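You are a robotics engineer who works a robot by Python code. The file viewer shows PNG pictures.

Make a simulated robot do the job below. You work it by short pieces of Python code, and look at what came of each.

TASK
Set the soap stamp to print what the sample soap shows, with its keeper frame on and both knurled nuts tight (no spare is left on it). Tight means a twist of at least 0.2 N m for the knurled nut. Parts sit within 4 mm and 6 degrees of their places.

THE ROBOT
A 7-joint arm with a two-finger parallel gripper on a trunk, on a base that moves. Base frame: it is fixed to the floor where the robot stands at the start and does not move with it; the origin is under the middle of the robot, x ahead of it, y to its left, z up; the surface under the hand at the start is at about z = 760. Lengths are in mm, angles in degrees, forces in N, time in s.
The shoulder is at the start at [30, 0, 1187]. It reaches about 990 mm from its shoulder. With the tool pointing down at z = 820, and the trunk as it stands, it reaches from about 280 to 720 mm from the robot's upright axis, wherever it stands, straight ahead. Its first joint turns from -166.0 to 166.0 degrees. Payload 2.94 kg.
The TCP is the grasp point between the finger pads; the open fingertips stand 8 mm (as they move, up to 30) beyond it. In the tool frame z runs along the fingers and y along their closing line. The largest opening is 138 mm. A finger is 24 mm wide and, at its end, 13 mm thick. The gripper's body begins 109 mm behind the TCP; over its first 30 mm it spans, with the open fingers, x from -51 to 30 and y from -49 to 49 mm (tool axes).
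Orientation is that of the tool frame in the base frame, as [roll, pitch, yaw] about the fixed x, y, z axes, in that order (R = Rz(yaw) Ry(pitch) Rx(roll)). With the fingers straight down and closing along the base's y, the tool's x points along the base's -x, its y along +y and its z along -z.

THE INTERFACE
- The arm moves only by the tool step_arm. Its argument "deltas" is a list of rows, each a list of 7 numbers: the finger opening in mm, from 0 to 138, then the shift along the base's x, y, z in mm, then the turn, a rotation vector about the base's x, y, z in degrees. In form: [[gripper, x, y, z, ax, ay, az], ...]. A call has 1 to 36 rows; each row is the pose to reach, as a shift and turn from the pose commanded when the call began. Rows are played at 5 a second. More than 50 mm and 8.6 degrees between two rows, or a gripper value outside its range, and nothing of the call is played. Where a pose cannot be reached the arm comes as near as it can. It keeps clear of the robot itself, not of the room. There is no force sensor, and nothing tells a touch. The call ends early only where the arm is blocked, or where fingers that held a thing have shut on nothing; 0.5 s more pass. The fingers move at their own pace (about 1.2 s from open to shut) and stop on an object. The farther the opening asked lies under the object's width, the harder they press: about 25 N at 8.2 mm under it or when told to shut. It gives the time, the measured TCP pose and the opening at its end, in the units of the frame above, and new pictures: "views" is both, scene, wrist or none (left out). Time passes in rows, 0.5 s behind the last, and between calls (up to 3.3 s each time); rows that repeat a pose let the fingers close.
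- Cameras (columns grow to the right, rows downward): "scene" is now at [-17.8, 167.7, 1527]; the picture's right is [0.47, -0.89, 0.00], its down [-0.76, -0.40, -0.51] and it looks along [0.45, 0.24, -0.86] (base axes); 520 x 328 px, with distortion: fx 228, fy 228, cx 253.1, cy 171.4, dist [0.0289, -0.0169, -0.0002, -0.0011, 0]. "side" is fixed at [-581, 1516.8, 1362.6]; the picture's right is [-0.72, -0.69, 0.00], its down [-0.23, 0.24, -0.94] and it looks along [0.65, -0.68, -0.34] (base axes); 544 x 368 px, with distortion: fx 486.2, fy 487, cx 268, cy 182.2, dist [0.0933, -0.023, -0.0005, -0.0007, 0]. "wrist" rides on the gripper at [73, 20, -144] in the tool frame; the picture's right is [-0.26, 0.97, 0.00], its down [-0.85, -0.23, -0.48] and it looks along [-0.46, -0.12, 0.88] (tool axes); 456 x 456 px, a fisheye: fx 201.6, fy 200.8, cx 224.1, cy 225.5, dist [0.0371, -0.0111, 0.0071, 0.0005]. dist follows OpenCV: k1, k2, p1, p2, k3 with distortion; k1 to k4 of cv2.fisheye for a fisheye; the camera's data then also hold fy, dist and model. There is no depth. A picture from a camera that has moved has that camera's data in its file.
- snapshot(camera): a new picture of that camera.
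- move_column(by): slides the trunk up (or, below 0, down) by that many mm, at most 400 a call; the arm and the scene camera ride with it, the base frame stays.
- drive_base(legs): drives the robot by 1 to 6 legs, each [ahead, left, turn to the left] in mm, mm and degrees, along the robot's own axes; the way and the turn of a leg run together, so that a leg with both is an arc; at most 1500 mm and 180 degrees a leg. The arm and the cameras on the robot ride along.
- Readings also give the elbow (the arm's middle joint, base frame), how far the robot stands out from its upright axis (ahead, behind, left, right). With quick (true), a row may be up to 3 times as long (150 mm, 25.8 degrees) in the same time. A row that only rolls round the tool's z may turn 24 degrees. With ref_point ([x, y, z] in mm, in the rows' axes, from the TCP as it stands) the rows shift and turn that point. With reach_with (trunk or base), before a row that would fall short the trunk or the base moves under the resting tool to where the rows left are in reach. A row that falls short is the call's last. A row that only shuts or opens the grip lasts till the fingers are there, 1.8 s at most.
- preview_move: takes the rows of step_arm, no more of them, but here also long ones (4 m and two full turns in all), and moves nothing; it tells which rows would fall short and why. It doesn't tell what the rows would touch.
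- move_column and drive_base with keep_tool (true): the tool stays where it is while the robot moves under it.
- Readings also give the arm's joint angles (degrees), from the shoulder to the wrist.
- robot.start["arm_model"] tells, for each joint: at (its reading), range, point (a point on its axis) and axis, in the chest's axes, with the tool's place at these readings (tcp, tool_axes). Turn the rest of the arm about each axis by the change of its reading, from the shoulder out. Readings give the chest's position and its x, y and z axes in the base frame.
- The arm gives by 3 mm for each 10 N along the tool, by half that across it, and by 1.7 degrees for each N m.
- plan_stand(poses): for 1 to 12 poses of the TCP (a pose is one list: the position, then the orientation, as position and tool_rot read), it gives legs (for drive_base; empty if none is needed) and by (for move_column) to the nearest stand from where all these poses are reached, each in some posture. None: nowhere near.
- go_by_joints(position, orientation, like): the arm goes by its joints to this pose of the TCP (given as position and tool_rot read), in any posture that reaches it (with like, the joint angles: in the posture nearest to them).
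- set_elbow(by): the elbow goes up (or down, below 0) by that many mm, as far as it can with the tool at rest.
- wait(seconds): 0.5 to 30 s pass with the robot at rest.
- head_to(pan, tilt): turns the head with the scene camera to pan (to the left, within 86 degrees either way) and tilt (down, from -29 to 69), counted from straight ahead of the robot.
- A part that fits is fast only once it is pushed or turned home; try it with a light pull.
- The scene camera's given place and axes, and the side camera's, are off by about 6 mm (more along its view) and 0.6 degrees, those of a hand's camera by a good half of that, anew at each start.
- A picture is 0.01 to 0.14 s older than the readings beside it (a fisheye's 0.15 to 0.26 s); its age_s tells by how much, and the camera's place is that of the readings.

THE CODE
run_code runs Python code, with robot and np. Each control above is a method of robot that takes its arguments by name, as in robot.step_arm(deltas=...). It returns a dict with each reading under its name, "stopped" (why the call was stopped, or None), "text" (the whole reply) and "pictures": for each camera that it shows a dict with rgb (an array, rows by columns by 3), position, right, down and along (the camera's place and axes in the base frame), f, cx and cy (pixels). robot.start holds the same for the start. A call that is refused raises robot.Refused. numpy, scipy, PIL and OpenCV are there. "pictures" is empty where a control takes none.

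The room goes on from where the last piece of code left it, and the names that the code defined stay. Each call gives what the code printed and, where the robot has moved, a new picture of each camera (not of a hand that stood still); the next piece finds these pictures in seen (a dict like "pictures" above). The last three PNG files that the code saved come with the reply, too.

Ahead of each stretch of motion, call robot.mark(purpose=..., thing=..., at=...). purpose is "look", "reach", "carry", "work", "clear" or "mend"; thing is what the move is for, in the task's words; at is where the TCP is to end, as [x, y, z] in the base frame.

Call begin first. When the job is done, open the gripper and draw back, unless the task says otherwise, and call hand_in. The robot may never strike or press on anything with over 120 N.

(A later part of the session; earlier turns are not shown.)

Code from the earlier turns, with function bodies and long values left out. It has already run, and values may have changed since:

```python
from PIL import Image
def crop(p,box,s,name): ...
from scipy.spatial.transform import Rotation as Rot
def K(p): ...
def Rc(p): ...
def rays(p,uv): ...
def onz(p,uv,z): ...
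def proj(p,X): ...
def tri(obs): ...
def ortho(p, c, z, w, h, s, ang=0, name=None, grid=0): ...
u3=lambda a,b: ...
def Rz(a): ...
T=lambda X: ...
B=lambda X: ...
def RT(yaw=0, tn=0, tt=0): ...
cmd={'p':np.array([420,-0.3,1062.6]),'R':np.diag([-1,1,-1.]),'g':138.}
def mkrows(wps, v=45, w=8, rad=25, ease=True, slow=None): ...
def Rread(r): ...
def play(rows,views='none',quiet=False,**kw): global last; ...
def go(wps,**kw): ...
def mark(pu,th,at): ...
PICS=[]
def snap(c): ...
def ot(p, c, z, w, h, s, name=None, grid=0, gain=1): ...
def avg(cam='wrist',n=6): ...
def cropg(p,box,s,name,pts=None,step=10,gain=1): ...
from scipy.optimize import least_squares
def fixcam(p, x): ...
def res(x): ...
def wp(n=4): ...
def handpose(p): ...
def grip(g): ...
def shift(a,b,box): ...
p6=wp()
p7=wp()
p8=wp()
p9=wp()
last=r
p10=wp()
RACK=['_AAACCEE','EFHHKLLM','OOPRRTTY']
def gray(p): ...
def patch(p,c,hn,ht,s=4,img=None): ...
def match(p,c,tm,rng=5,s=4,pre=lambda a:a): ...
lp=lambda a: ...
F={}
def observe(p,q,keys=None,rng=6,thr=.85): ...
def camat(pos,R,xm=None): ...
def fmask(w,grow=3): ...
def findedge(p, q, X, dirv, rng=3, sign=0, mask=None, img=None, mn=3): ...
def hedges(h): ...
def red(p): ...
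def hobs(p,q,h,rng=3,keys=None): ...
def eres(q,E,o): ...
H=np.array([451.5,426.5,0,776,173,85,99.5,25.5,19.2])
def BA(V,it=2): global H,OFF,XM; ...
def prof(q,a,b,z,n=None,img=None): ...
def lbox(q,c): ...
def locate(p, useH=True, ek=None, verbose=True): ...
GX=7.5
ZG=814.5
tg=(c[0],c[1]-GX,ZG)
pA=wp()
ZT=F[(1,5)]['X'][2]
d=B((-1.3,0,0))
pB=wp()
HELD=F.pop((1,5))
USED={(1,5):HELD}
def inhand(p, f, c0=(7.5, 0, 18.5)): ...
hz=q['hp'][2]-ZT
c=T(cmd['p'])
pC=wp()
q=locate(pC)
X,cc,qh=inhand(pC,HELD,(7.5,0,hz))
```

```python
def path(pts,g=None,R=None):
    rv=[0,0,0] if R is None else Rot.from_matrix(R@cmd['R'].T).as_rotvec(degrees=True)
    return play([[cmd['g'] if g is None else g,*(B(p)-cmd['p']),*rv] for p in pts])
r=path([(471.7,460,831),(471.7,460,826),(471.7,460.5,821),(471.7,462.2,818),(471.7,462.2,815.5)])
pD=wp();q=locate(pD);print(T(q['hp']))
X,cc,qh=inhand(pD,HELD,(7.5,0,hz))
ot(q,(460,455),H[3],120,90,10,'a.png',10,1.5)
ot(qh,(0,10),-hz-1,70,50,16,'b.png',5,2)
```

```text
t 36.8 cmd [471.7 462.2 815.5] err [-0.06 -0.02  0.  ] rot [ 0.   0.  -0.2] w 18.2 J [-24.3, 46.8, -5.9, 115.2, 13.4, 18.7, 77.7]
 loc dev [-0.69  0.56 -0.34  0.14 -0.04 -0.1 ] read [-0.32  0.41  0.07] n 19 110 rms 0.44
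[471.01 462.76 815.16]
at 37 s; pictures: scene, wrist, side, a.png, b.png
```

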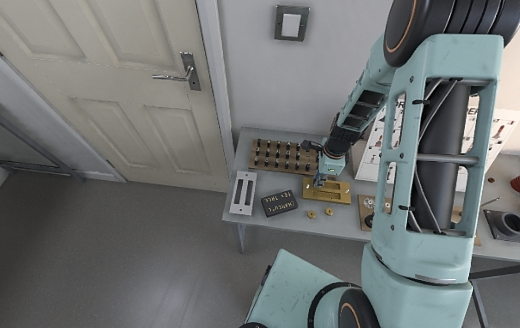

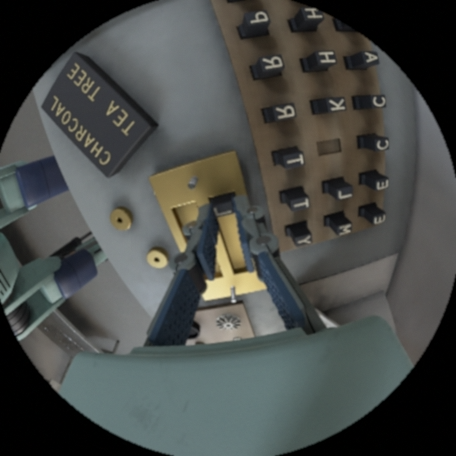

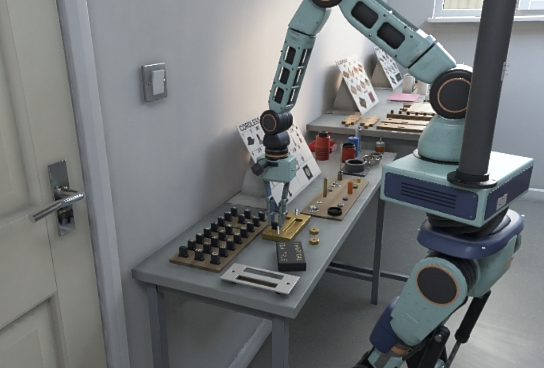

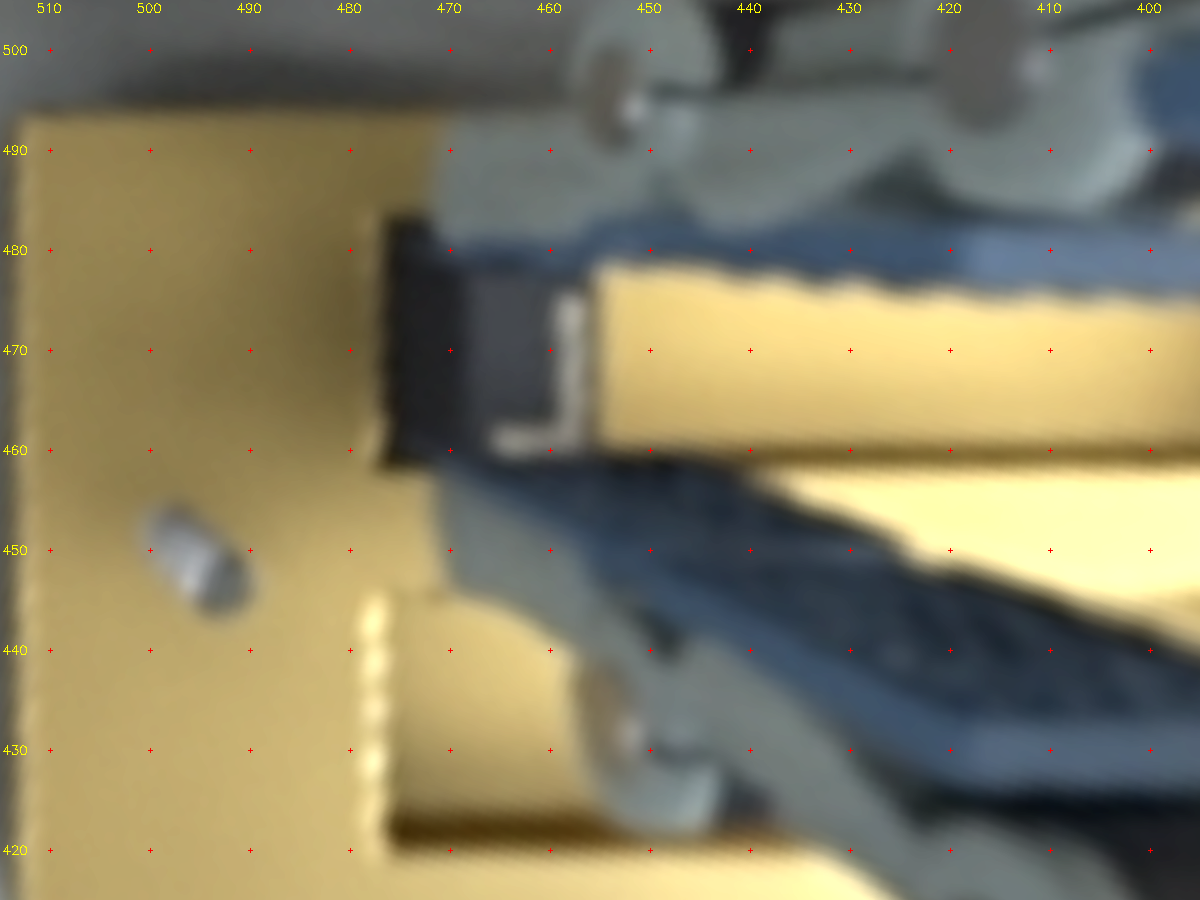

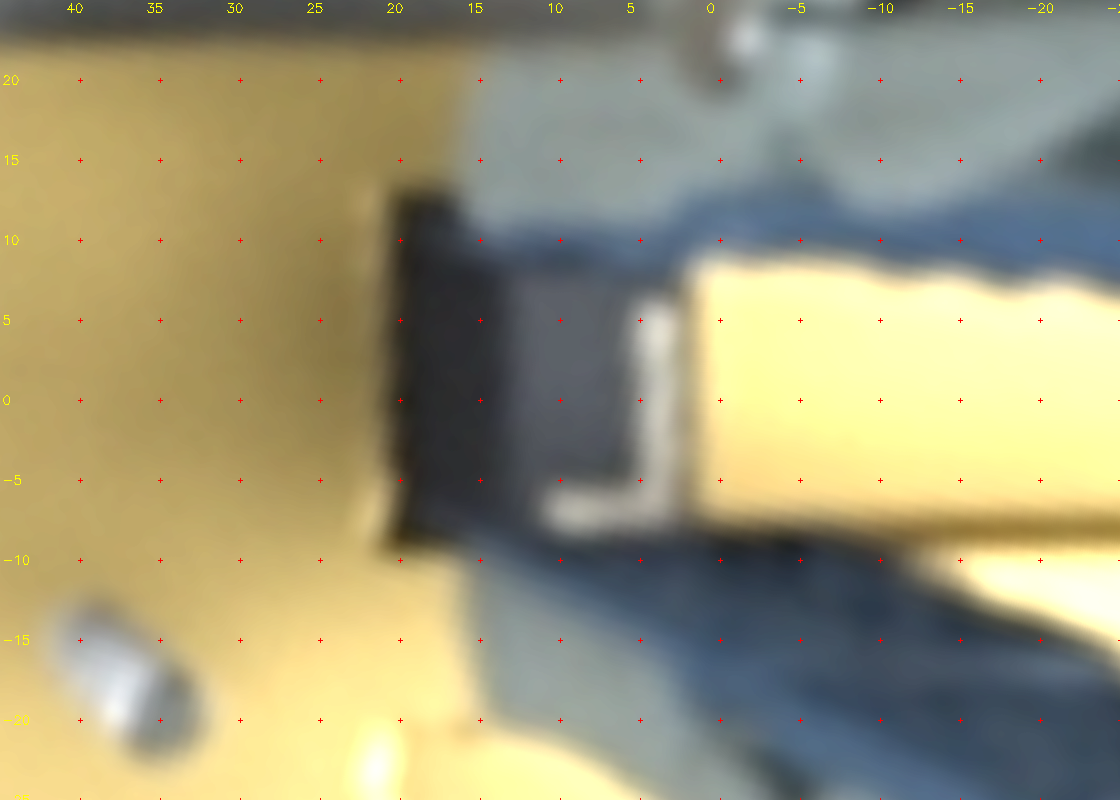

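```python
mark('clear','type L',(471.7,462.2,845))
r=grip(25);pE=wp();q=locate(pE)
c=F[(0,3)]['X'];tg=(c[0]+.2,c[1]-GX+.3,ZG+.5)
mark('reach','type A',tg)
r=go([((471.7,462.2,848),None,None),((tg[0],tg[1],848),RT(90),None),(tg,None,None)],v=[20,42,16],rad=12)
pF=wp();q=locate(pF)
for p in(pE,pF):
    X,cc=match(p['q'],np.array([471,470,799]),HELD['tm'][6:-6,4:-4],4,pre=lambda a:np.maximum(a,50));print(X,cc)
ot(pE['q'],(470,465),799,70,50,14,'a.png',5,1.6)
ot(pF['q'],(470,465),799,70,50,14,'b.png',5,1.6)
ot(pF['q'],c,ZT,70,50,14,'c.png',5,1.6)
```

```text
t 37.4 cmd [471.7 462.2 815.5] err [-0.06 -0.02 -0.1 ] rot [-0.  -0.1 -0.2] w 24.4 J [-24.2, 46.9, -5.8, 115.2, 13.4, 18.6, 77.7]
 loc dev [-0.51  0.59 -0.9   0.14 -0.04 -0.08] read [-0.32  0.38 -0.01] n 19 119 rms 0.40
t 39.8 cmd [630.05 569.77 815.  ] err [-0.22 -1.91 -0.5 ] rot [ 0.   0.  -0.2] w 24.4 J [-35.5, 62.5, -9.3, 76.0, 12.2, 42.5, 92.3]
 loc dev [-0.33  0.43  0.48  0.18 -0.01 -0.16] read [-0.93 -1.19 -0.05] n 13 93 rms 1.01
[471.81 470.57 799.  ] 0.88063586
None 0
at 40 s; pictures: scene, wrist, side, a.png, b.png, c.png
```

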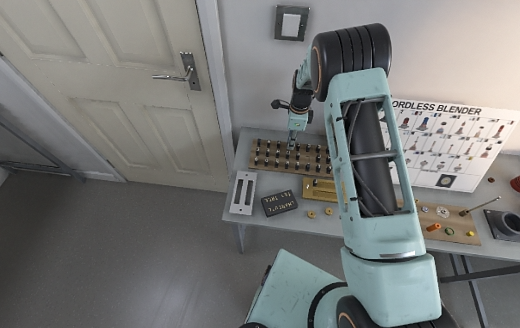

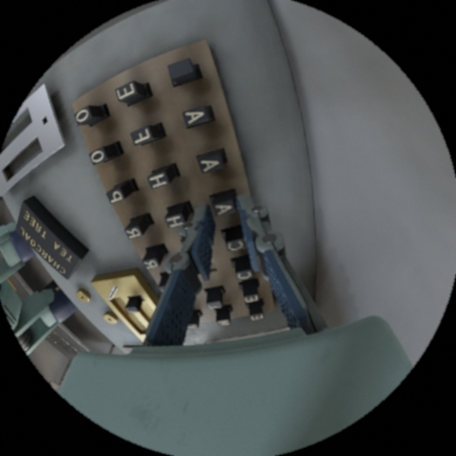

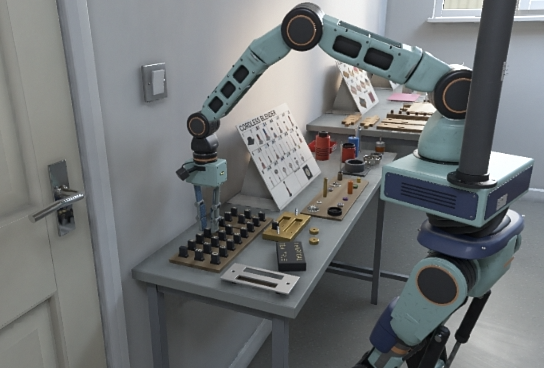

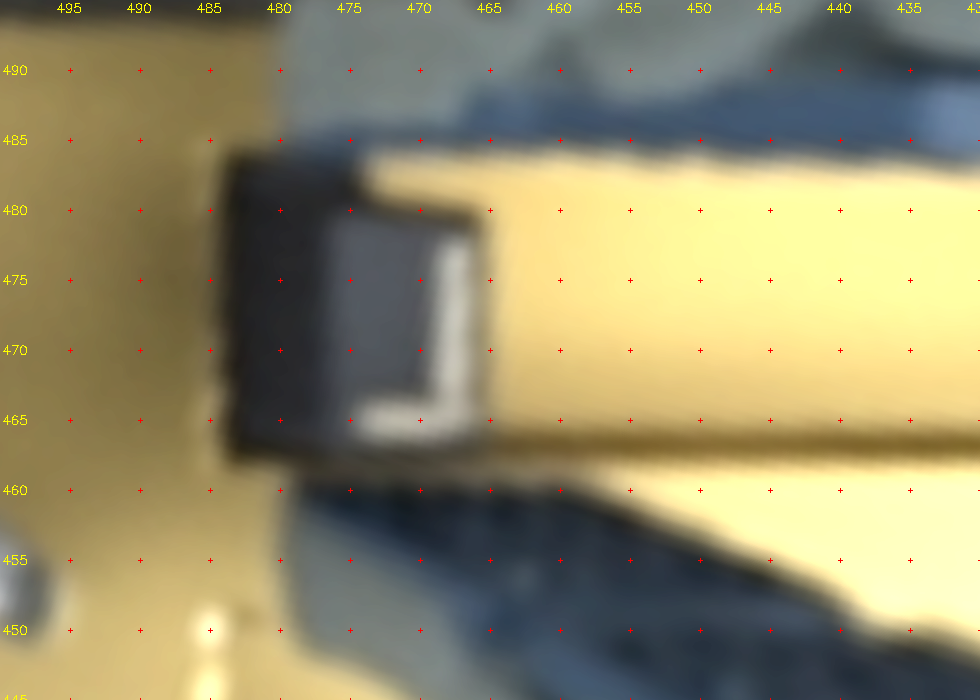

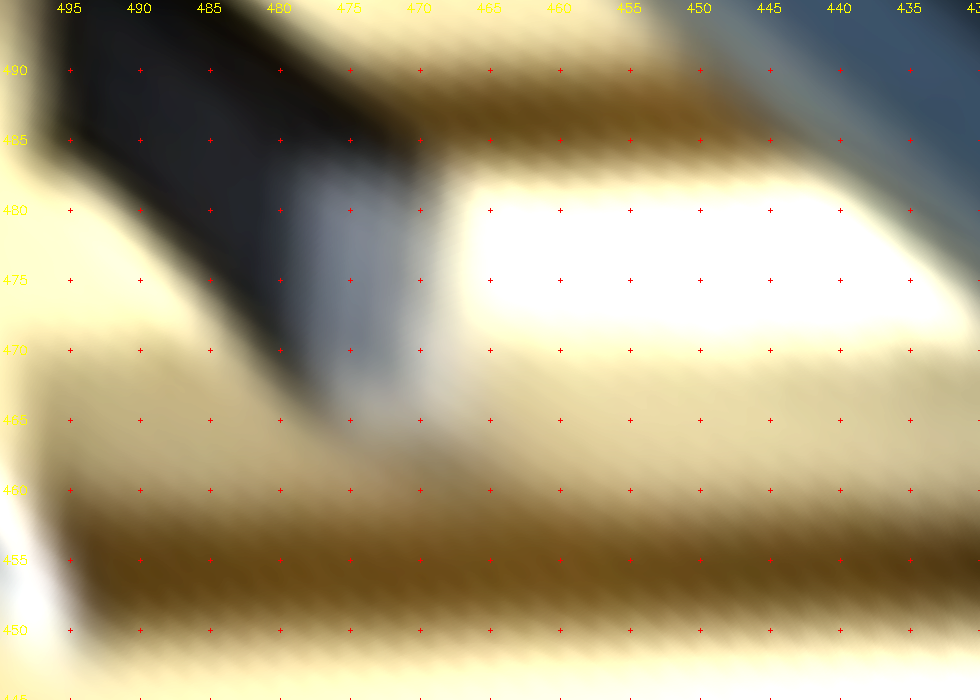

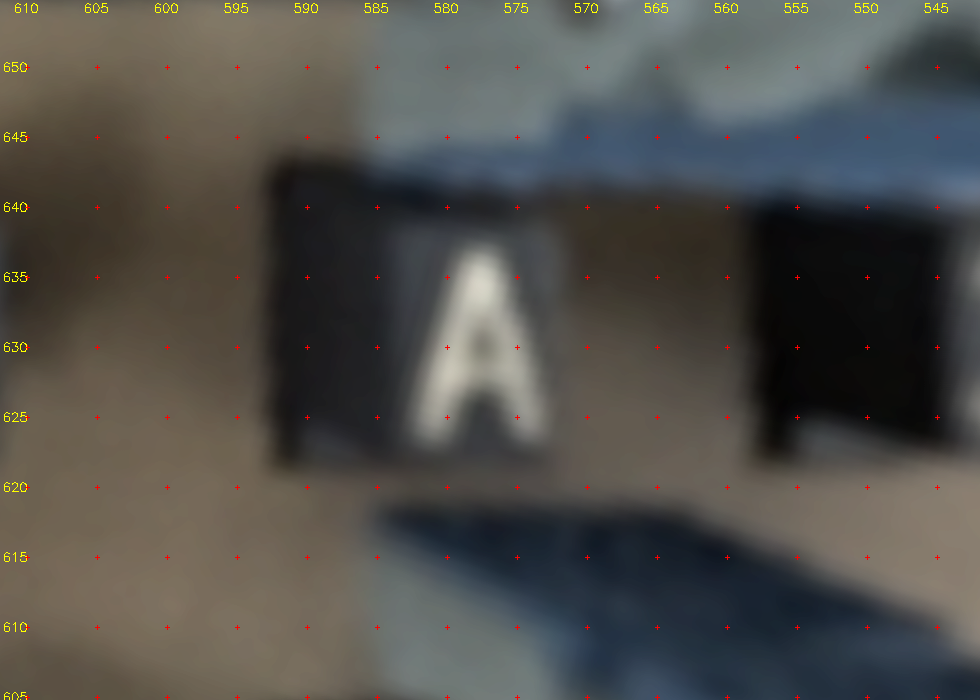

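```python
OUT=['far','near','left','right1','right2'];NEAR=['sf-1','sn-1','sl-1','sr-1']
F[(1,0)]=dict(X=np.array([583.8,696.3,ZT]),tm=lp(patch(pF['q'],np.array([583.8,696.3,ZT]),9,6)),pre=lp)
for p in(p6,p7,p8,p9,p10,pA): p['obs'].pop((1,5),None)
for p in(pC,pE,pF): p['ek']=OUT+NEAR
pF['ek']=['left']
BA([p7,p8,p9,p10,pA,pC,pE,pF])
ZT=F[(1,4)]['X'][2]
for k in F:
    if type(k)==tuple:
        ps=[p for p in(p8,pA,pC,pF) if k in p['obs']]
        print(k,RACK[k[0]][k[1]],F[k]['X'],[(lbox(p['q'],F[k]['X'])-[*F[k]['X'][:2],0,0]).round(1).tolist() for p in ps])
ot(pE['q'],(470,465),ZT+1.5,70,50,10,'a.png',5,1.6)
ot(pF['q'],(470,465),ZT+1.5,70,50,10,'b.png',5,1.6)
ot(pF['q'],(590,640),ZT-1,170,140,7,'c.png',10,1.6)
```

```text
cost 99.9728581866397 1203 
XM [ 2.41 -2.12  5.63 -0.   -0.04 -0.04] [0.69 0.33 1.35 0.09 0.08 0.11] 
H [452.   427.28  -0.02 777.09 171.11  83.43  97.9   25.8   19.02] [0.34 0.73 0.12 1.36 0.49 0.23 0.34 0.14 0.08] 
zt 795.6317647624502 dw [1.56 0.46] 
off [[-0.21 -0.51  0.31 -0.05  0.08  0.  ]
 [-0.27 -0.13 -0.52  0.08  0.01 -0.1 ]] 
 [[-0.06 -0.54  0.49 -0.04  0.1  -0.06]
 [ 0.03 -0.25  0.56  0.02  0.1   0.06]
 [-0.64 -0.73 -0.17 -0.13  0.03  0.  ]
 [-0.05 -0.31 -0.4  -0.03 -0.   -0.01]
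 [ 0.78 -0.86 -1.07  0.1   0.01 -0.13]
 [-0.67  0.22 -0.4   0.08  0.02 -0.11]
 [-0.38  0.35 -0.8   0.11 -0.03 -0.09]
 [-0.66 -0.15  0.1   0.12  0.05 -0.15]]
(0, 1) A [629.52 655.8  795.66] [[0.1, 1.0, 12.8, 8.5]]
(0, 2) A [629.44 616.21 795.58] [[0.3, 0.8, 12.6, 8.8], [0.2, 0.9, 13.0, 8.6]]
(0, 3) A [629.65 576.43 795.64] [[0.3, 0.5, 12.9, 8.5], [0.4, 0.6, 13.4, 8.6]]
(0, 4) C [629.71 536.61 795.57] [[0.4, 0.1, 14.2, 8.5], [0.3, -0.1, 15.1, 8.4]]
(0, 5) C [629.75 496.81 795.61] [[0.6, -0.4, 15.4, 8.2], [0.5, -0.2, 15.2, 8.5]]
(0, 6) E [629.71 457.17 795.66] [[0.7, -0.5, 16.1, 7.8], [0.6, -0.8, 15.5, 7.8]]
(0, 7) E [629.84 417.34 795.63] [[0.8, -0.7, 15.9, 8.4], [0.5, -1.1, 15.8, 8.2]]
(1, 0) E [583.71 695.21 795.63] [[-0.4, 0.9, 14.1, 8.0]]
(1, 1) F [583.76 655.65 795.68] [[0.1, 0.8, 13.5, 8.1], [0.0, 0.6, 13.5, 7.4]]
(1, 2) H [583.87 616.01 795.66] [[-0.1, 0.6, 12.8, 9.0], [-0.1, 0.8, 13.0, 9.1], [-0.3, 0.7, 12.4, 8.9]]
(1, 3) H [583.92 576.33 795.67] [[-0.1, 0.5, 12.8, 8.8], [-0.1, 0.4, 13.2, 9.0]]
(1, 4) K [584.05 536.55 795.49] [[0.1, -0.1, 13.4, 8.4], [0.1, 0.0, 12.9, 8.2], [-0.1, -0.1, 13.1, 8.4]]
(1, 6) L [584.07 457.03 795.63] [[-0.5, -0.4, 14.2, 7.9], [-1.9, -2.1, 16.1, 11.8], [-0.3, -0.7, 14.6, 7.9]]
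(1, 7) M [583.96 417.34 795.77] [[1.0, -0.2, 12.2, 9.5], [0.1, -1.2, 12.1, 11.2], [0.5, -0.4, 11.8, 9.9]]
(2, 0) O [538.15 695.44 795.61] [[-0.9, 1.0, 13.4, 9.8]]
(2, 1) O [538.16 655.76 795.62] [[-0.8, 0.8, 13.6, 9.9], [-0.8, 0.7, 13.2, 9.4]]
(2, 2) P [538.2  615.98 795.63] [[-0.2, 0.4, 13.2, 8.8], [-0.3, 0.4, 13.4, 9.1], [-1.8, 1.6, 16.4, 11.5]]
(2, 3) R [538.24 576.27 795.62] [[-0.4, 0.1, 13.6, 8.8], [-0.1, 0.1, 13.5, 8.8], [-0.3, 0.1, 13.4, 8.9]]
(2, 4) R [538.27 536.45 795.64] [[0.0, -0.1, 13.5, 8.6], [-0.1, 0.0, 13.0, 9.0], [0.1, -0.1, 13.5, 8.8]]
(2, 5) T [538.42 496.71 795.66] [[0.1, -0.1, 14.0, 7.4], [0.3, -0.2, 13.6, 7.4]]
(2, 6) T [538.39 457.02 795.63] [[0.4, -0.3, 13.9, 7.4], [0.5, -0.5, 14.0, 7.8]]
(2, 7) Y [538.48 417.28 795.6 ] [[0.2, -0.9, 12.9, 8.6], [-1.8, -2.2, 16.4, 11.5]]
at 40 s; pictures: a.png, b.png, c.png
```

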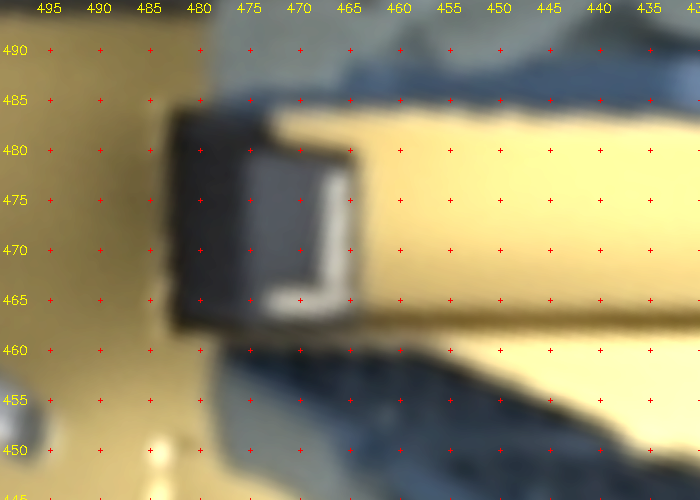

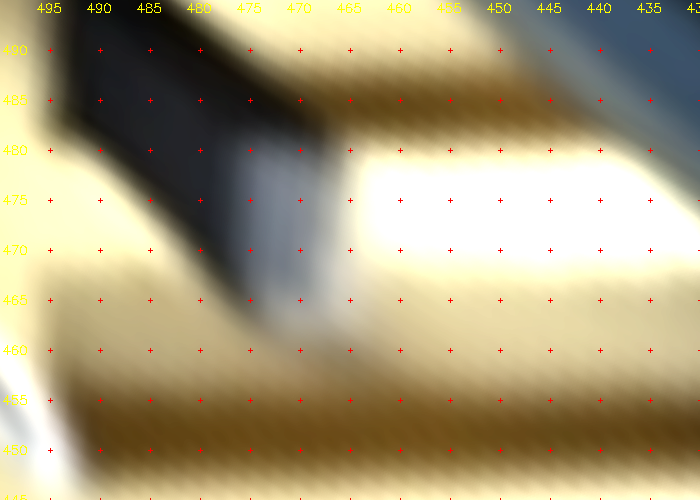

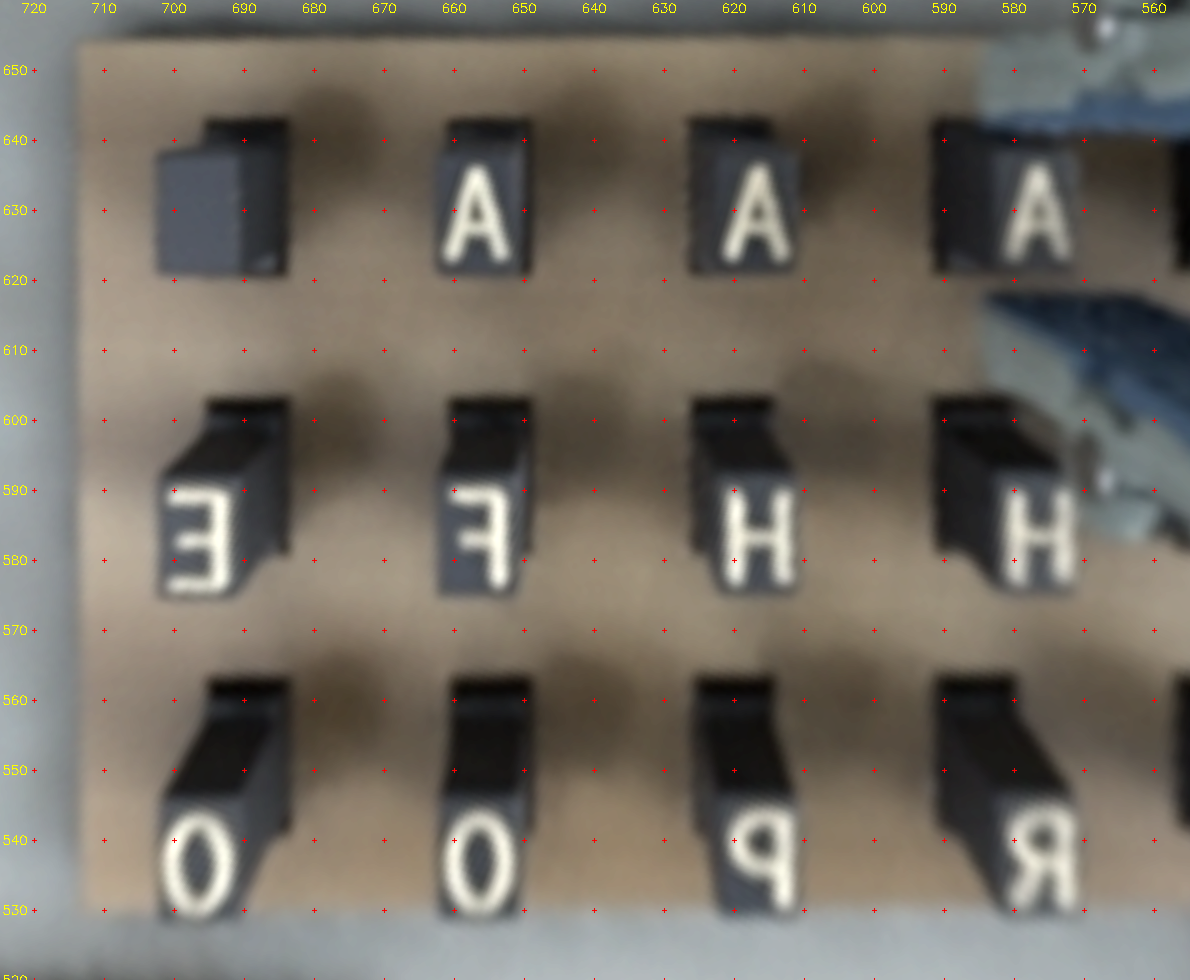

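```python
def TC(k): return np.array([629.9-45.9*k[0],696.5-40*k[1],ZT])
TOFF={k:F[k]['X'][:2]-TC(k)[:2] for k in F if type(k)==tuple};TOFF[(1,5)]=np.array([0.05,.25])
ROWN={0:H[0]+H[8],1:H[0]-H[8]}
PLAN=[(0,k,key) for k,key in enumerate([(1,5),(0,3),(2,1),(0,4),(2,4),(0,2),(1,3),(0,5)])]+[(1,k,key) for k,key in enumerate([(0,7),(0,6),(2,3),(2,5),(0,0),(0,1),(1,0),(2,6)])]
for row in(0,1):print(''.join(RACK[k[0]][k[1]] for r_,_,k in PLAN if r_==row)[::-1])
def nm(i): k=PLAN[i][2];c=RACK[k[0]][k[1]];return 'blank type' if c=='_' else 'type '+c
BIAS=np.array([-.5,.3,-.5]);ST={};ZS=ZT+2.4
def eks(i): return OUT+(NEAR if i<8 else [])
def reach_type(i):
    c=TC(PLAN[i][2]);tg=(c[0]+.1,c[1]-GX,814.5);a=T(cmd['p'])
    mark('reach',nm(i),tg)
    go([((a[0],a[1],848),None,None),((tg[0],tg[1],848),RT(90),25),(tg,None,None)],v=[20,44,16],rad=12)
    p=wp();locate(p,ek=['left']);return p
def take(i,p,gap=2.5):
    row,k,key=PLAN[i];c=TC(key);h=T(p['q']['hp']);dn=c[0]-h[0];assert abs(dn)<2.5 and abs(c[1]-h[1]-GX)<1.3,(c,h)
    d=B((dn if abs(dn)>.4 else 0,0,0))
    r=play([[12,*d,0,0,0]]*(2 if abs(dn)>.4 else 1),quiet=True);assert 16.5<r['width']<19.5,r['width']
    if key in F: USED[key]=F.pop(key)
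    p=wp();q=locate(p,ek=['left']);h=T(q['hp']);ST.update(gx=c[1]-h[1],gz=h[2]);print(' grip',ST,r['width'])
    tk=470.0-12*k;tg=np.array([ROWN[row],tk-gap-ST['gx'],ST['gz']+19])-BIAS;a=T(cmd['p'])
    mark('carry',nm(i),(tg[0],tg[1]+gap,ST['gz']+2.4))
    go([((a[0],a[1],864),None,None),((tg[0],tg[1]-3,864),RT(90.1),None),(tg,None,None)],v=[22,44,16],rad=10)
    p=wp();locate(p,ek=eks(i));return p
def seat(i,p,tk=None,gap=2.5):
    row,k,key=PLAN[i];tk=470.2-12*k if tk is None else tk;d=p['d'];assert np.abs(d[:3]-BIAS).max()<1.5,d
    n=ROWN[row]-d[0];t=tk-ST['gx']-d[1];z=ST['gz']+2.4-d[2]
    path([(n,t-gap*.8,z+13),(n,t-gap*.7,z+8),(n,t-gap*.4,z+3),(n,t,z+1.2),(n,t,z-.2)])
    p=wp();locate(p,ek=eks(i+1));return p
def placed(p,upto):
    m=fmask(p['read']['width'],0);out={}
    for row,k,key in PLAN[:upto+1]:
        if key not in USED:continue
        c=np.array([ROWN[row],470-12*k,ZS]);uv=proj(p['q'],B(c))[0]
        if m[int(uv[1]),int(uv[0])]:continue
        X,cc=match(p['q'],c,USED[key]['tm'][4:-4,4:-4],3,pre=lambda a:np.clip(a,55,150))
        if cc>.6: out[(row,k)]=X[:2]-TOFF[key]-c[:2];print('  ',RACK[key[0]][key[1]],out[(row,k)].round(1),'%.2f'%cc,end=';')
    print();return out
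def show(ps,name,c=(452,440),z=None,w=130,h=80,s=6):
    ims=[ot(p['q'],c,z or ZS-.5,w,h,s,None,10,1.6) for p in ps]
    if len(ims)%2 and len(ims)>1: ims.append(ims[0]*0)
    Image.fromarray(np.vstack([np.hstack(ims[i:i+2]) for i in range(0,len(ims),2)])).save(name)
pa=take(1,pF);placed(pa,0)
pb=seat(1,pa);placed(pb,1)
show([pa,pb],'a.png')
Image.fromarray(np.hstack([ot(inhand(p,HELD)[2],(0,10),-(ST['gz']-ZT)-1,50,40,14,None,5,2) for p in(PICS[-3],pa,pb)])).save('b.png')
```

```text
CHARCOAL
TEA_TREE
 loc dev [-0.3  -0.28 -0.44  0.13  0.02 -0.17] read [-0.94 -0.69  0.09] n 15 56 rms 0.58
 grip {'gx': np.float64(7.012698271544878), 'gz': np.float64(814.558544166923)} 17.9
t 43.3 cmd [471.52 448.19 834.06] err [-0.37 -2.03 -0.16] rot [ 0.   0.  -0.3] w 17.9 J [-22.9, 44.0, -6.8, 116.0, 13.4, 20.8, 75.6]
 loc dev [ 0.24 -1.71  0.75  0.08  0.03 -0.22] read [-1.22 -2.14  0.15] n 20 109 rms 0.45

Traceback (most recent call last):
  File "code26", line 44, in <module>
    pb=seat(1,pa);placed(pb,1)
  File "code26", line 26, in seat
    row,k,key=PLAN[i];tk=470.2-12*k if tk is None else tk;d=p['d'];assert np.abs(d[:3]-BIAS).max()<1.5,d
                                                                          ^^^^^^^^^^^^^^^^^^^^^^^^^^^^
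AssertionError: [ 0.24 -1.71  0.75  0.08  0.03 -0.22]
at 43 s; pictures: scene, wrist, side
```

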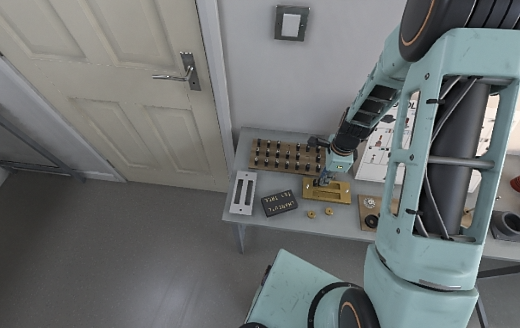

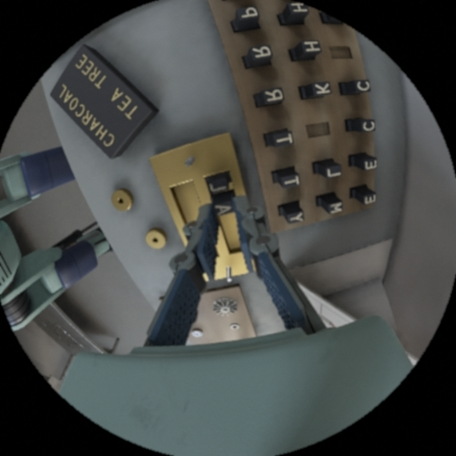

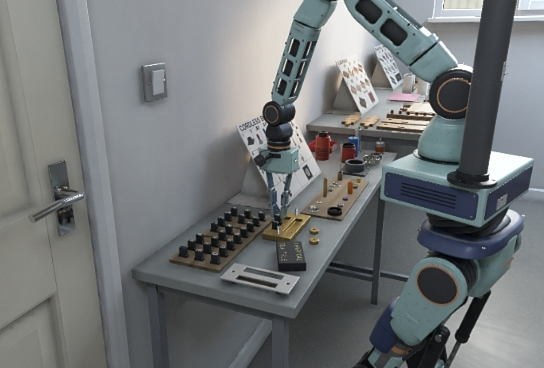

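```python
pa2=wp();locate(pa2,ek=eks(1))
show([pa,pa2],'a.png')
def handview(ps,name): Image.fromarray(np.hstack([ot(inhand(p,HELD)[2],(0,12),-(ST['gz']-ZT)-1,44,36,11,None,5,2) for p in ps])).save(name)
handview((PICS[-3],pa,pa2),'b.png')
crop(avg('side'),(220,190,320,270),8,'c.png')
```

```text
loc dev [ 0.23 -1.71  0.75  0.08  0.03 -0.22] read [-1.22 -2.14  0.15] n 20 109 rms 0.46
at 43 s; pictures: a.png, b.png, c.png
```

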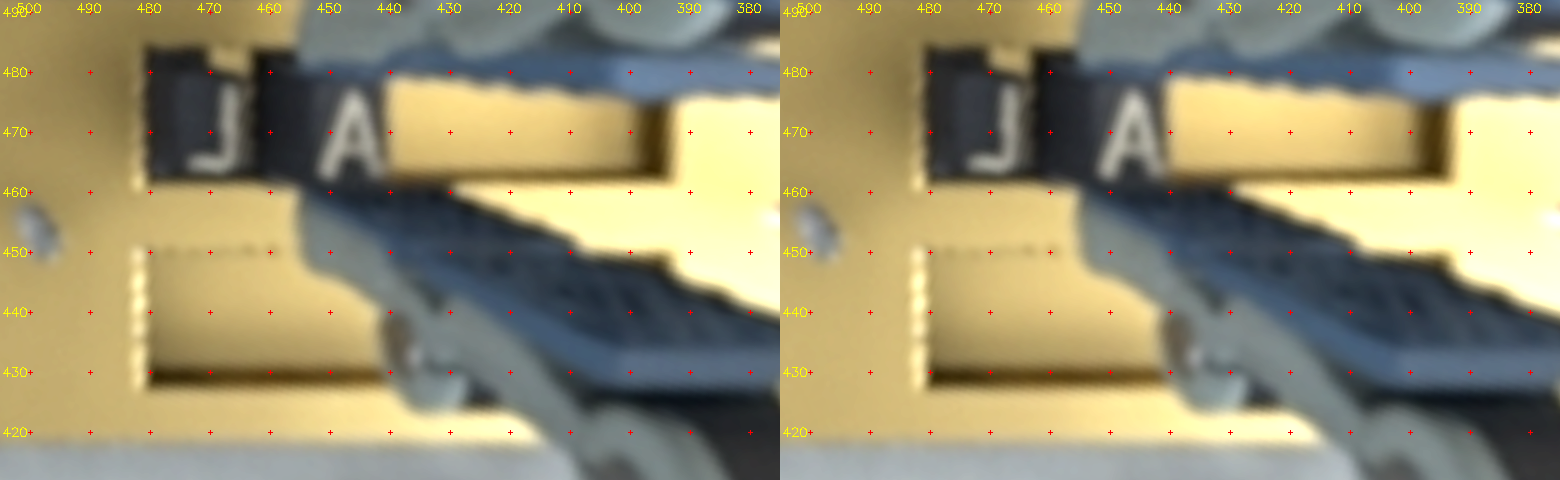

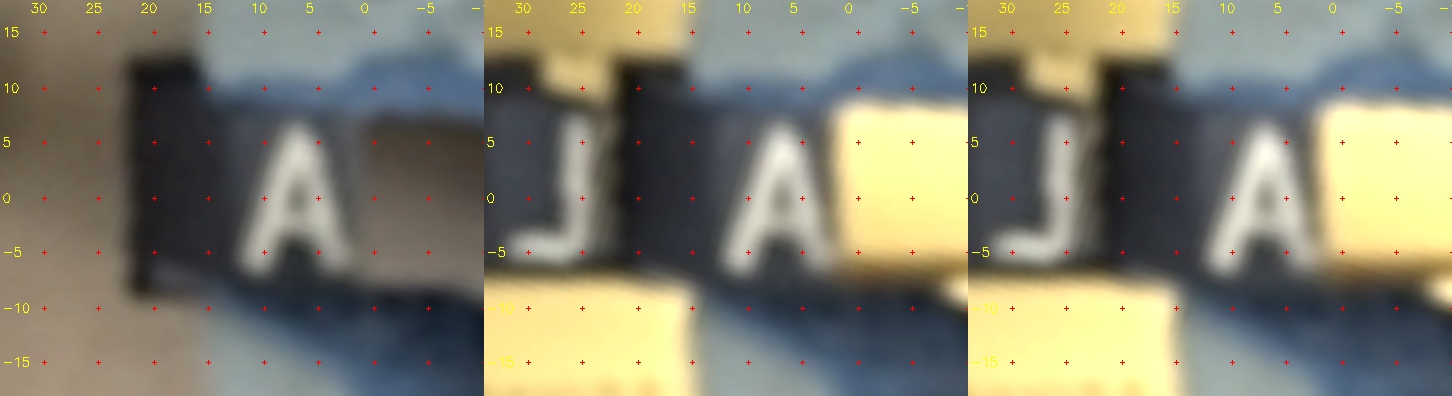

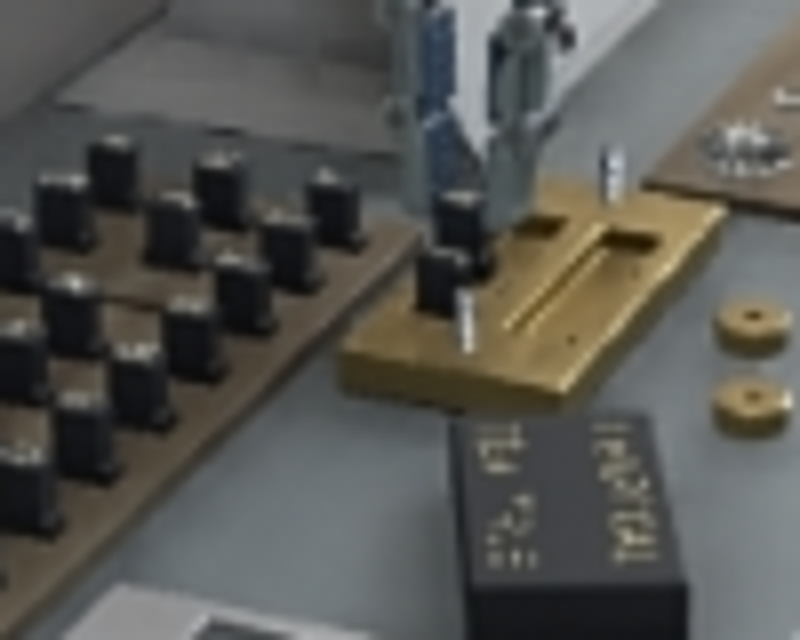

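```python
def seat(i,p,tk=None,gap=2.5):
    row,k,key=PLAN[i];tk=470.0-12*k if tk is None else tk;d=p['d'];assert np.abs(d[:3]).max()<3,d
    n=ROWN[row]-d[0];t=tk-ST['gx']-d[1];z=ST['gz']+2.4-d[2]
    path([(n,t-gap*.8,z+13),(n,t-gap*.7,z+8),(n,t-gap*.4,z+3),(n,t,z+1.2),(n,t,z)])
    p=wp();locate(p,ek=eks(i+1));print('  seat drift',p['d'][:3]-d[:3]);return p
def placed(p,upto,skip=()):
    out={};q=p['q']
    for row,k,key in PLAN[:upto+1]:
        if key not in USED:continue
        c=np.array([ROWN[row],469.8-12*k,ZS])
        X,cc=match(q,c,USED[key]['tm'][4:-4,4:-4],3,pre=lambda a:np.clip(a,50,150))
        if cc>.65: out[(row,k)]=X[:2]-TOFF[key]-c[:2];print('  ',RACK[key[0]][key[1]],out[(row,k)].round(1),'%.2f'%cc,end=';')
    print();return out
placed(pa,0)
pb=seat(1,pa);placed(pb,1)
show([pa,pb],'a.png');handview((pa,pb),'b.png')
```

```text
L [-0.  -0.2] 0.97;
t 44.3 cmd [470.78 452.7  816.21] err [ 1.01 -2.52  1.99] rot [-0.1 -0.1 -0.3] w 17.9 J [-23.1, 46.3, -6.3, 115.5, 13.9, 18.9, 75.8]
 loc dev [-0.23 -2.67  2.56  0.05 -0.01 -0.2 ] read [ 0.3  -2.46  1.42] n 18 99 rms 0.47
  seat drift [-0.47 -0.95  1.81]
   L [ 0.1 -0.3] 0.95;   A [-0.2 -1.3] 0.82;
at 44 s; pictures: scene, wrist, side, a.png, b.png
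```

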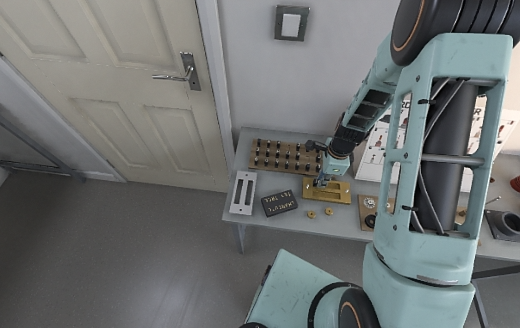

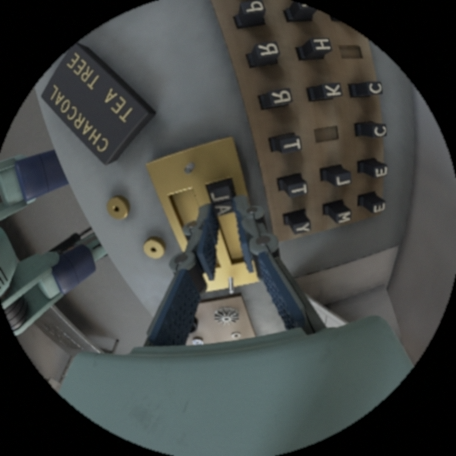

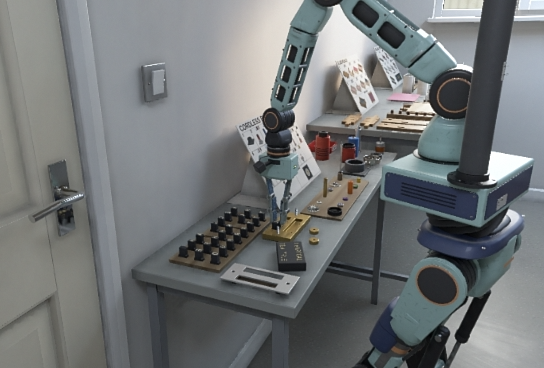

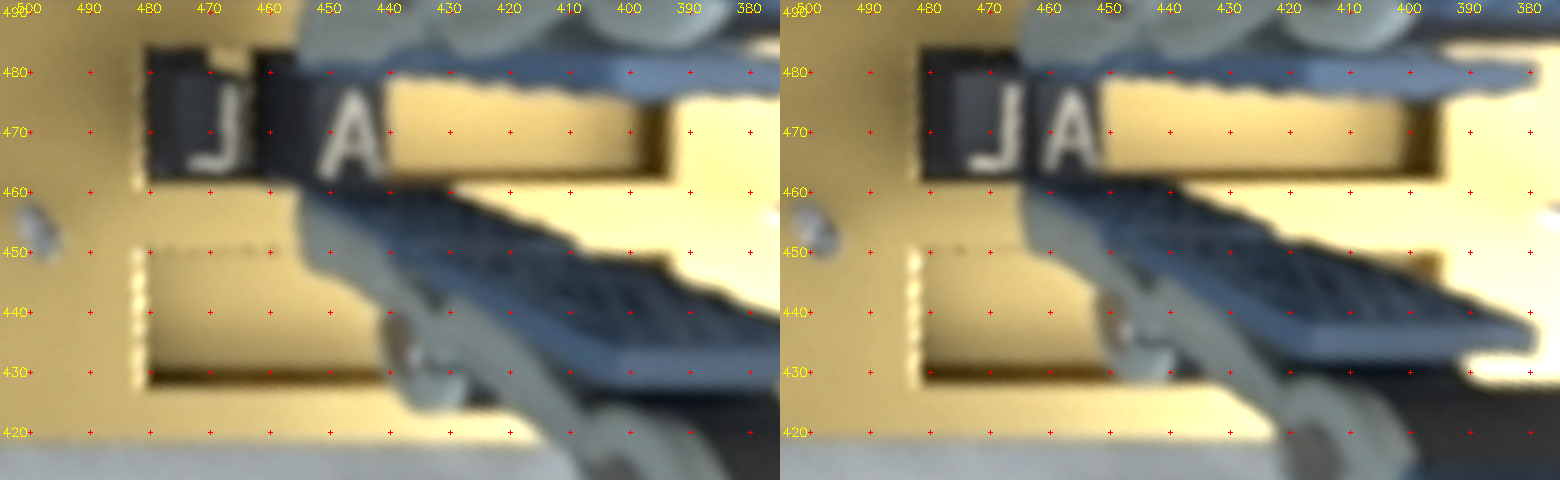

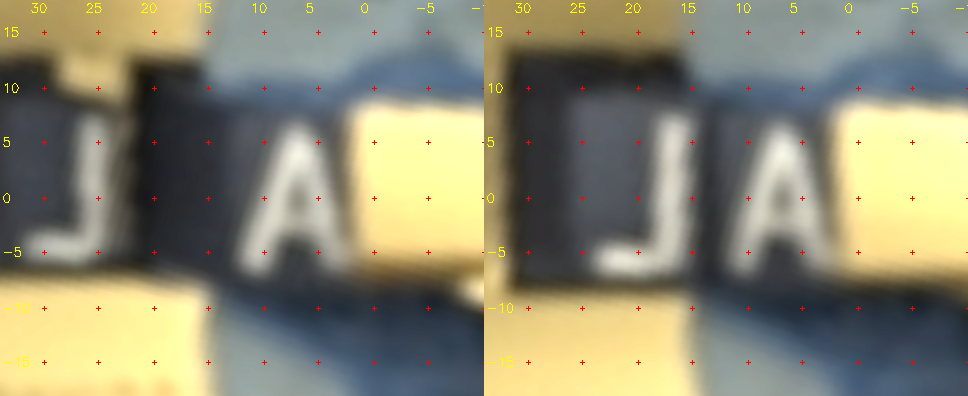

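```python
pb2=wp();locate(pb2,ek=eks(1));placed(pb2,1)
AM=robot.start['arm_model']
def fk(r):
    J=np.array(r['joint angles'])-AM['at'];X=np.array(AM['tcp'])
    for k in range(6,-1,-1):
        a=np.array(AM['axis'][k]);a/=np.linalg.norm(a);X=Rot.from_rotvec(a*J[k],degrees=True).apply(X-AM['point'][k])+AM['point'][k]
    return np.array(r['chest position'])+X@np.array(r['chest axes'])
for p in PICS:
    if 'd' in p: print(p['read']['time_s'],T(p['cmd']['p']),p['d'][:3],T(fk(p['read'])-p['cmd']['p']),p['read']['chest position'],p['read']['trunk travel left (down, up)'])
crop(avg('side',12),(255,205,305,250),18,'c.png')
```

```text
loc dev [-0.23 -2.67  2.55  0.05 -0.01 -0.2 ] read [ 0.3  -2.46  1.42] n 18 99 rms 0.46
   L [ 0.1 -0.3] 0.95;   A [-0.2 -1.4] 0.82;
32.4 [584.7 489.5 814.5] [ 1.48 -0.62 -1.11] [ 2.23 -1.71 -0.27] [-149.0, 453.3, 1187.5] [-407.0, 47.0]
33.1 [583.4 489.5 814.5] [-0.16 -0.38 -1.44] [ 0.25 -2.44 -0.6 ] [-149.0, 453.4, 1187.5] [-407.0, 47.0]
35.4 [470.9 459.  835. ] [-0.82  0.46 -0.46] [ 0.54 -1.5   0.81] [-149.0, 453.3, 1187.5] [-407.0, 47.0]
36.8 [471.7 462.2 815.5] [-0.69  0.56 -0.34] [ 0.62 -0.85  0.49] [-149.1, 453.4, 1187.3] [-407.0, 47.0]
37.4 [471.7 462.2 815.5] [-0.51  0.59 -0.9 ] [ 0.38 -0.91 -0.18] [-149.0, 453.3, 1187.5] [-407.0, 47.0]
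39.8 [630.05 569.77 815.  ] [-0.33  0.43  0.48] [ 0.36 -1.99  0.62] [-148.9, 453.3, 1187.0] [-407.0, 47.0]
40.6 [630.56 569.77 815.  ] [-0.3  -0.28 -0.44] [ 0.95 -2.5   0.99] [-149.0, 453.3, 1187.0] [-407.0, 47.0]
43.3 [471.52 448.19 834.06] [ 0.24 -1.71  0.75] [ 0.28 -2.74  0.72] [-149.0, 453.3, 1187.0] [-407.0, 47.0]
43.3 [471.52 448.19 834.06] [ 0.23 -1.71  0.75] [ 0.28 -2.74  0.72] [-149.0, 453.3, 1187.0] [-407.0, 47.0]
44.3 [470.78 452.7  816.21] [-0.23 -2.67  2.56] [ 0.75 -3.29  2.73] [-149.0, 453.2, 1187.1] [-407.0, 47.0]
44.3 [470.78 452.7  816.21] [-0.23 -2.67  2.55] [ 0.75 -3.29  2.73] [-149.0, 453.2, 1187.1] [-407.0, 47.0]
at 44 s; pictures: c.png
```

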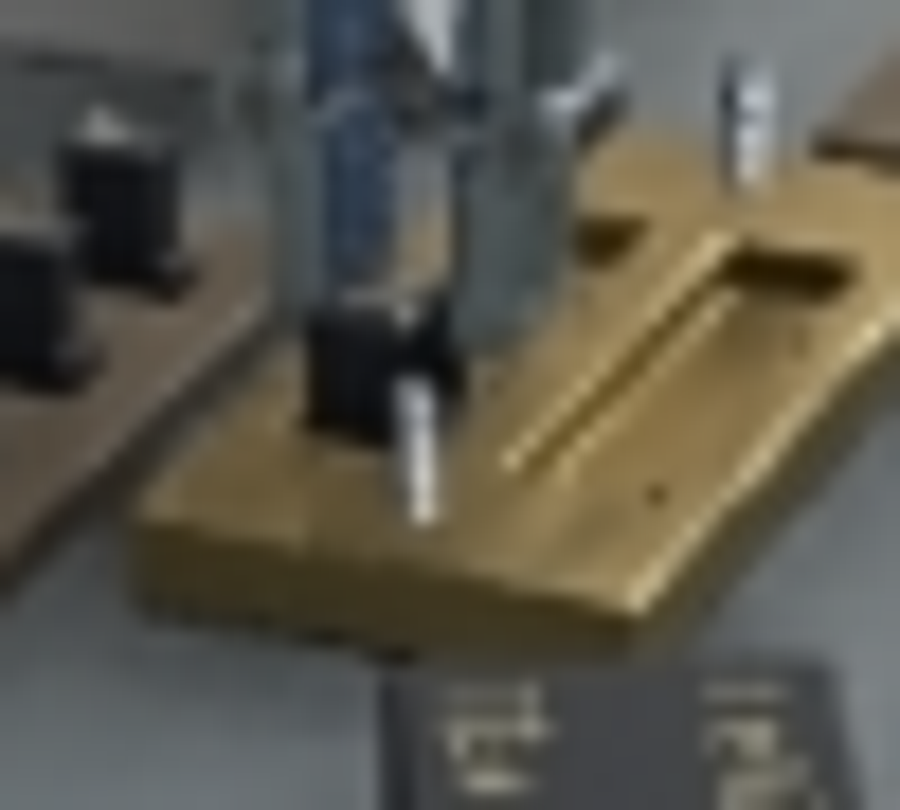

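```python
mark('work','type A',T(cmd['p'])+(0,.8,-1.8))
path([T(cmd['p'])+(0.2,.8,-1.8)])
pc=wp();locate(pc,ek=eks(1));placed(pc,1);print(T(pb['q']['hp']),T(pc['q']['hp']),T(fk(last)-cmd['p']))
handview((pa,pb,pc),'b.png')
```

```text
t 44.7 cmd [470.98 453.5  814.41] err [ 0.94 -3.26  3.79] rot [-0.1  0.  -0.3] w 17.9 J [-23.2, 46.5, -6.4, 115.2, 13.9, 19.2, 75.9]
 loc dev [-0.41 -2.56  3.39 -0.03  0.02 -0.22] read [ 0.06 -2.84  3.73] n 19 101 rms 0.36
   L [ 0.1 -0.2] 0.96;   A [-0.1 -0.1] 0.79;
[470.55 450.03 818.76] [470.57 450.94 817.8 ] [ 0.59 -3.5   3.64]
at 45 s; pictures: scene, wrist, side, b.png
```

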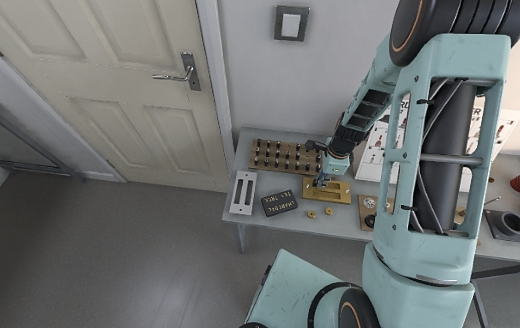

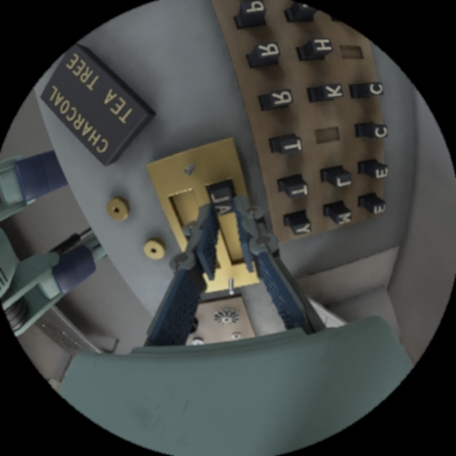

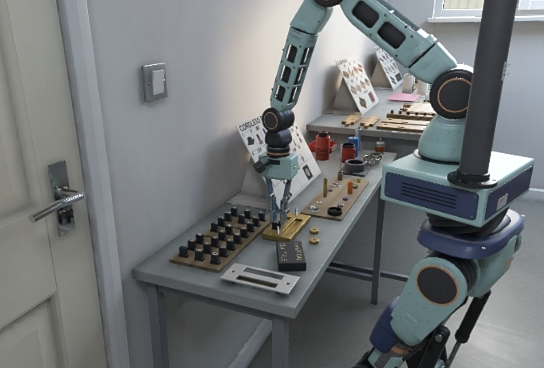

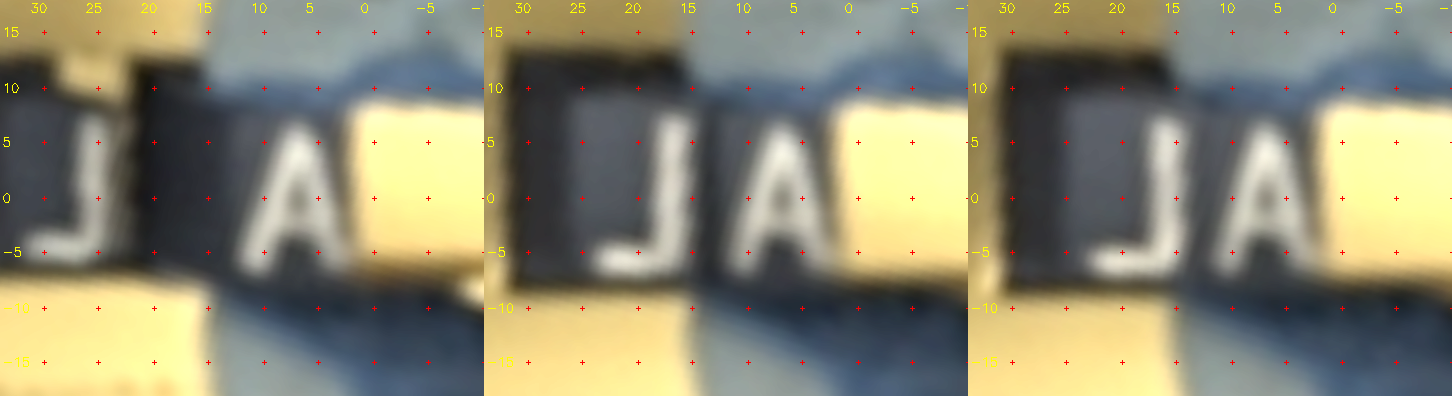

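```python
def rebase(p):
    cmd['p']=p['q']['hp'].copy()
def release(i):
    mark('clear',nm(i),T(cmd['p'])+(0,0,30))
    play([[25,0,0,0,0,0,0]],quiet=True);p=wp();locate(p,ek=eks(i+1));rebase(p);p['placed']=placed(p,i);return p
pd=release(1)
pe=reach_type(2)
show([pc,pd],'a.png')
ot(pe['q'],TC(PLAN[2][2]),ZT,70,50,10,'c.png',5,1.6)
```

```text
loc dev [ 0.34 -1.27  0.02 -0.02  0.19 -0.23] read [ 0.34 -1.16  0.29] n 17 99 rms 0.39
   L [ 0.2 -0.1] 0.95;   A [-0.2 -0.2] 0.84;
t 48.0 cmd [538.2 649.  814.5] err [-0.69  0.46 -0.1 ] rot [-0.1  0.2 -0.2] w 25.5 J [-47.5, 55.3, -9.8, 93.8, 15.1, 32.4, 99.3]
 loc dev [-2.17  1.55 -0.37  0.03  0.15 -0.25] read [-1.01  0.62 -0.43] n 7 22 rms 0.82
at 48 s; pictures: scene, wrist, side, a.png, c.png
```

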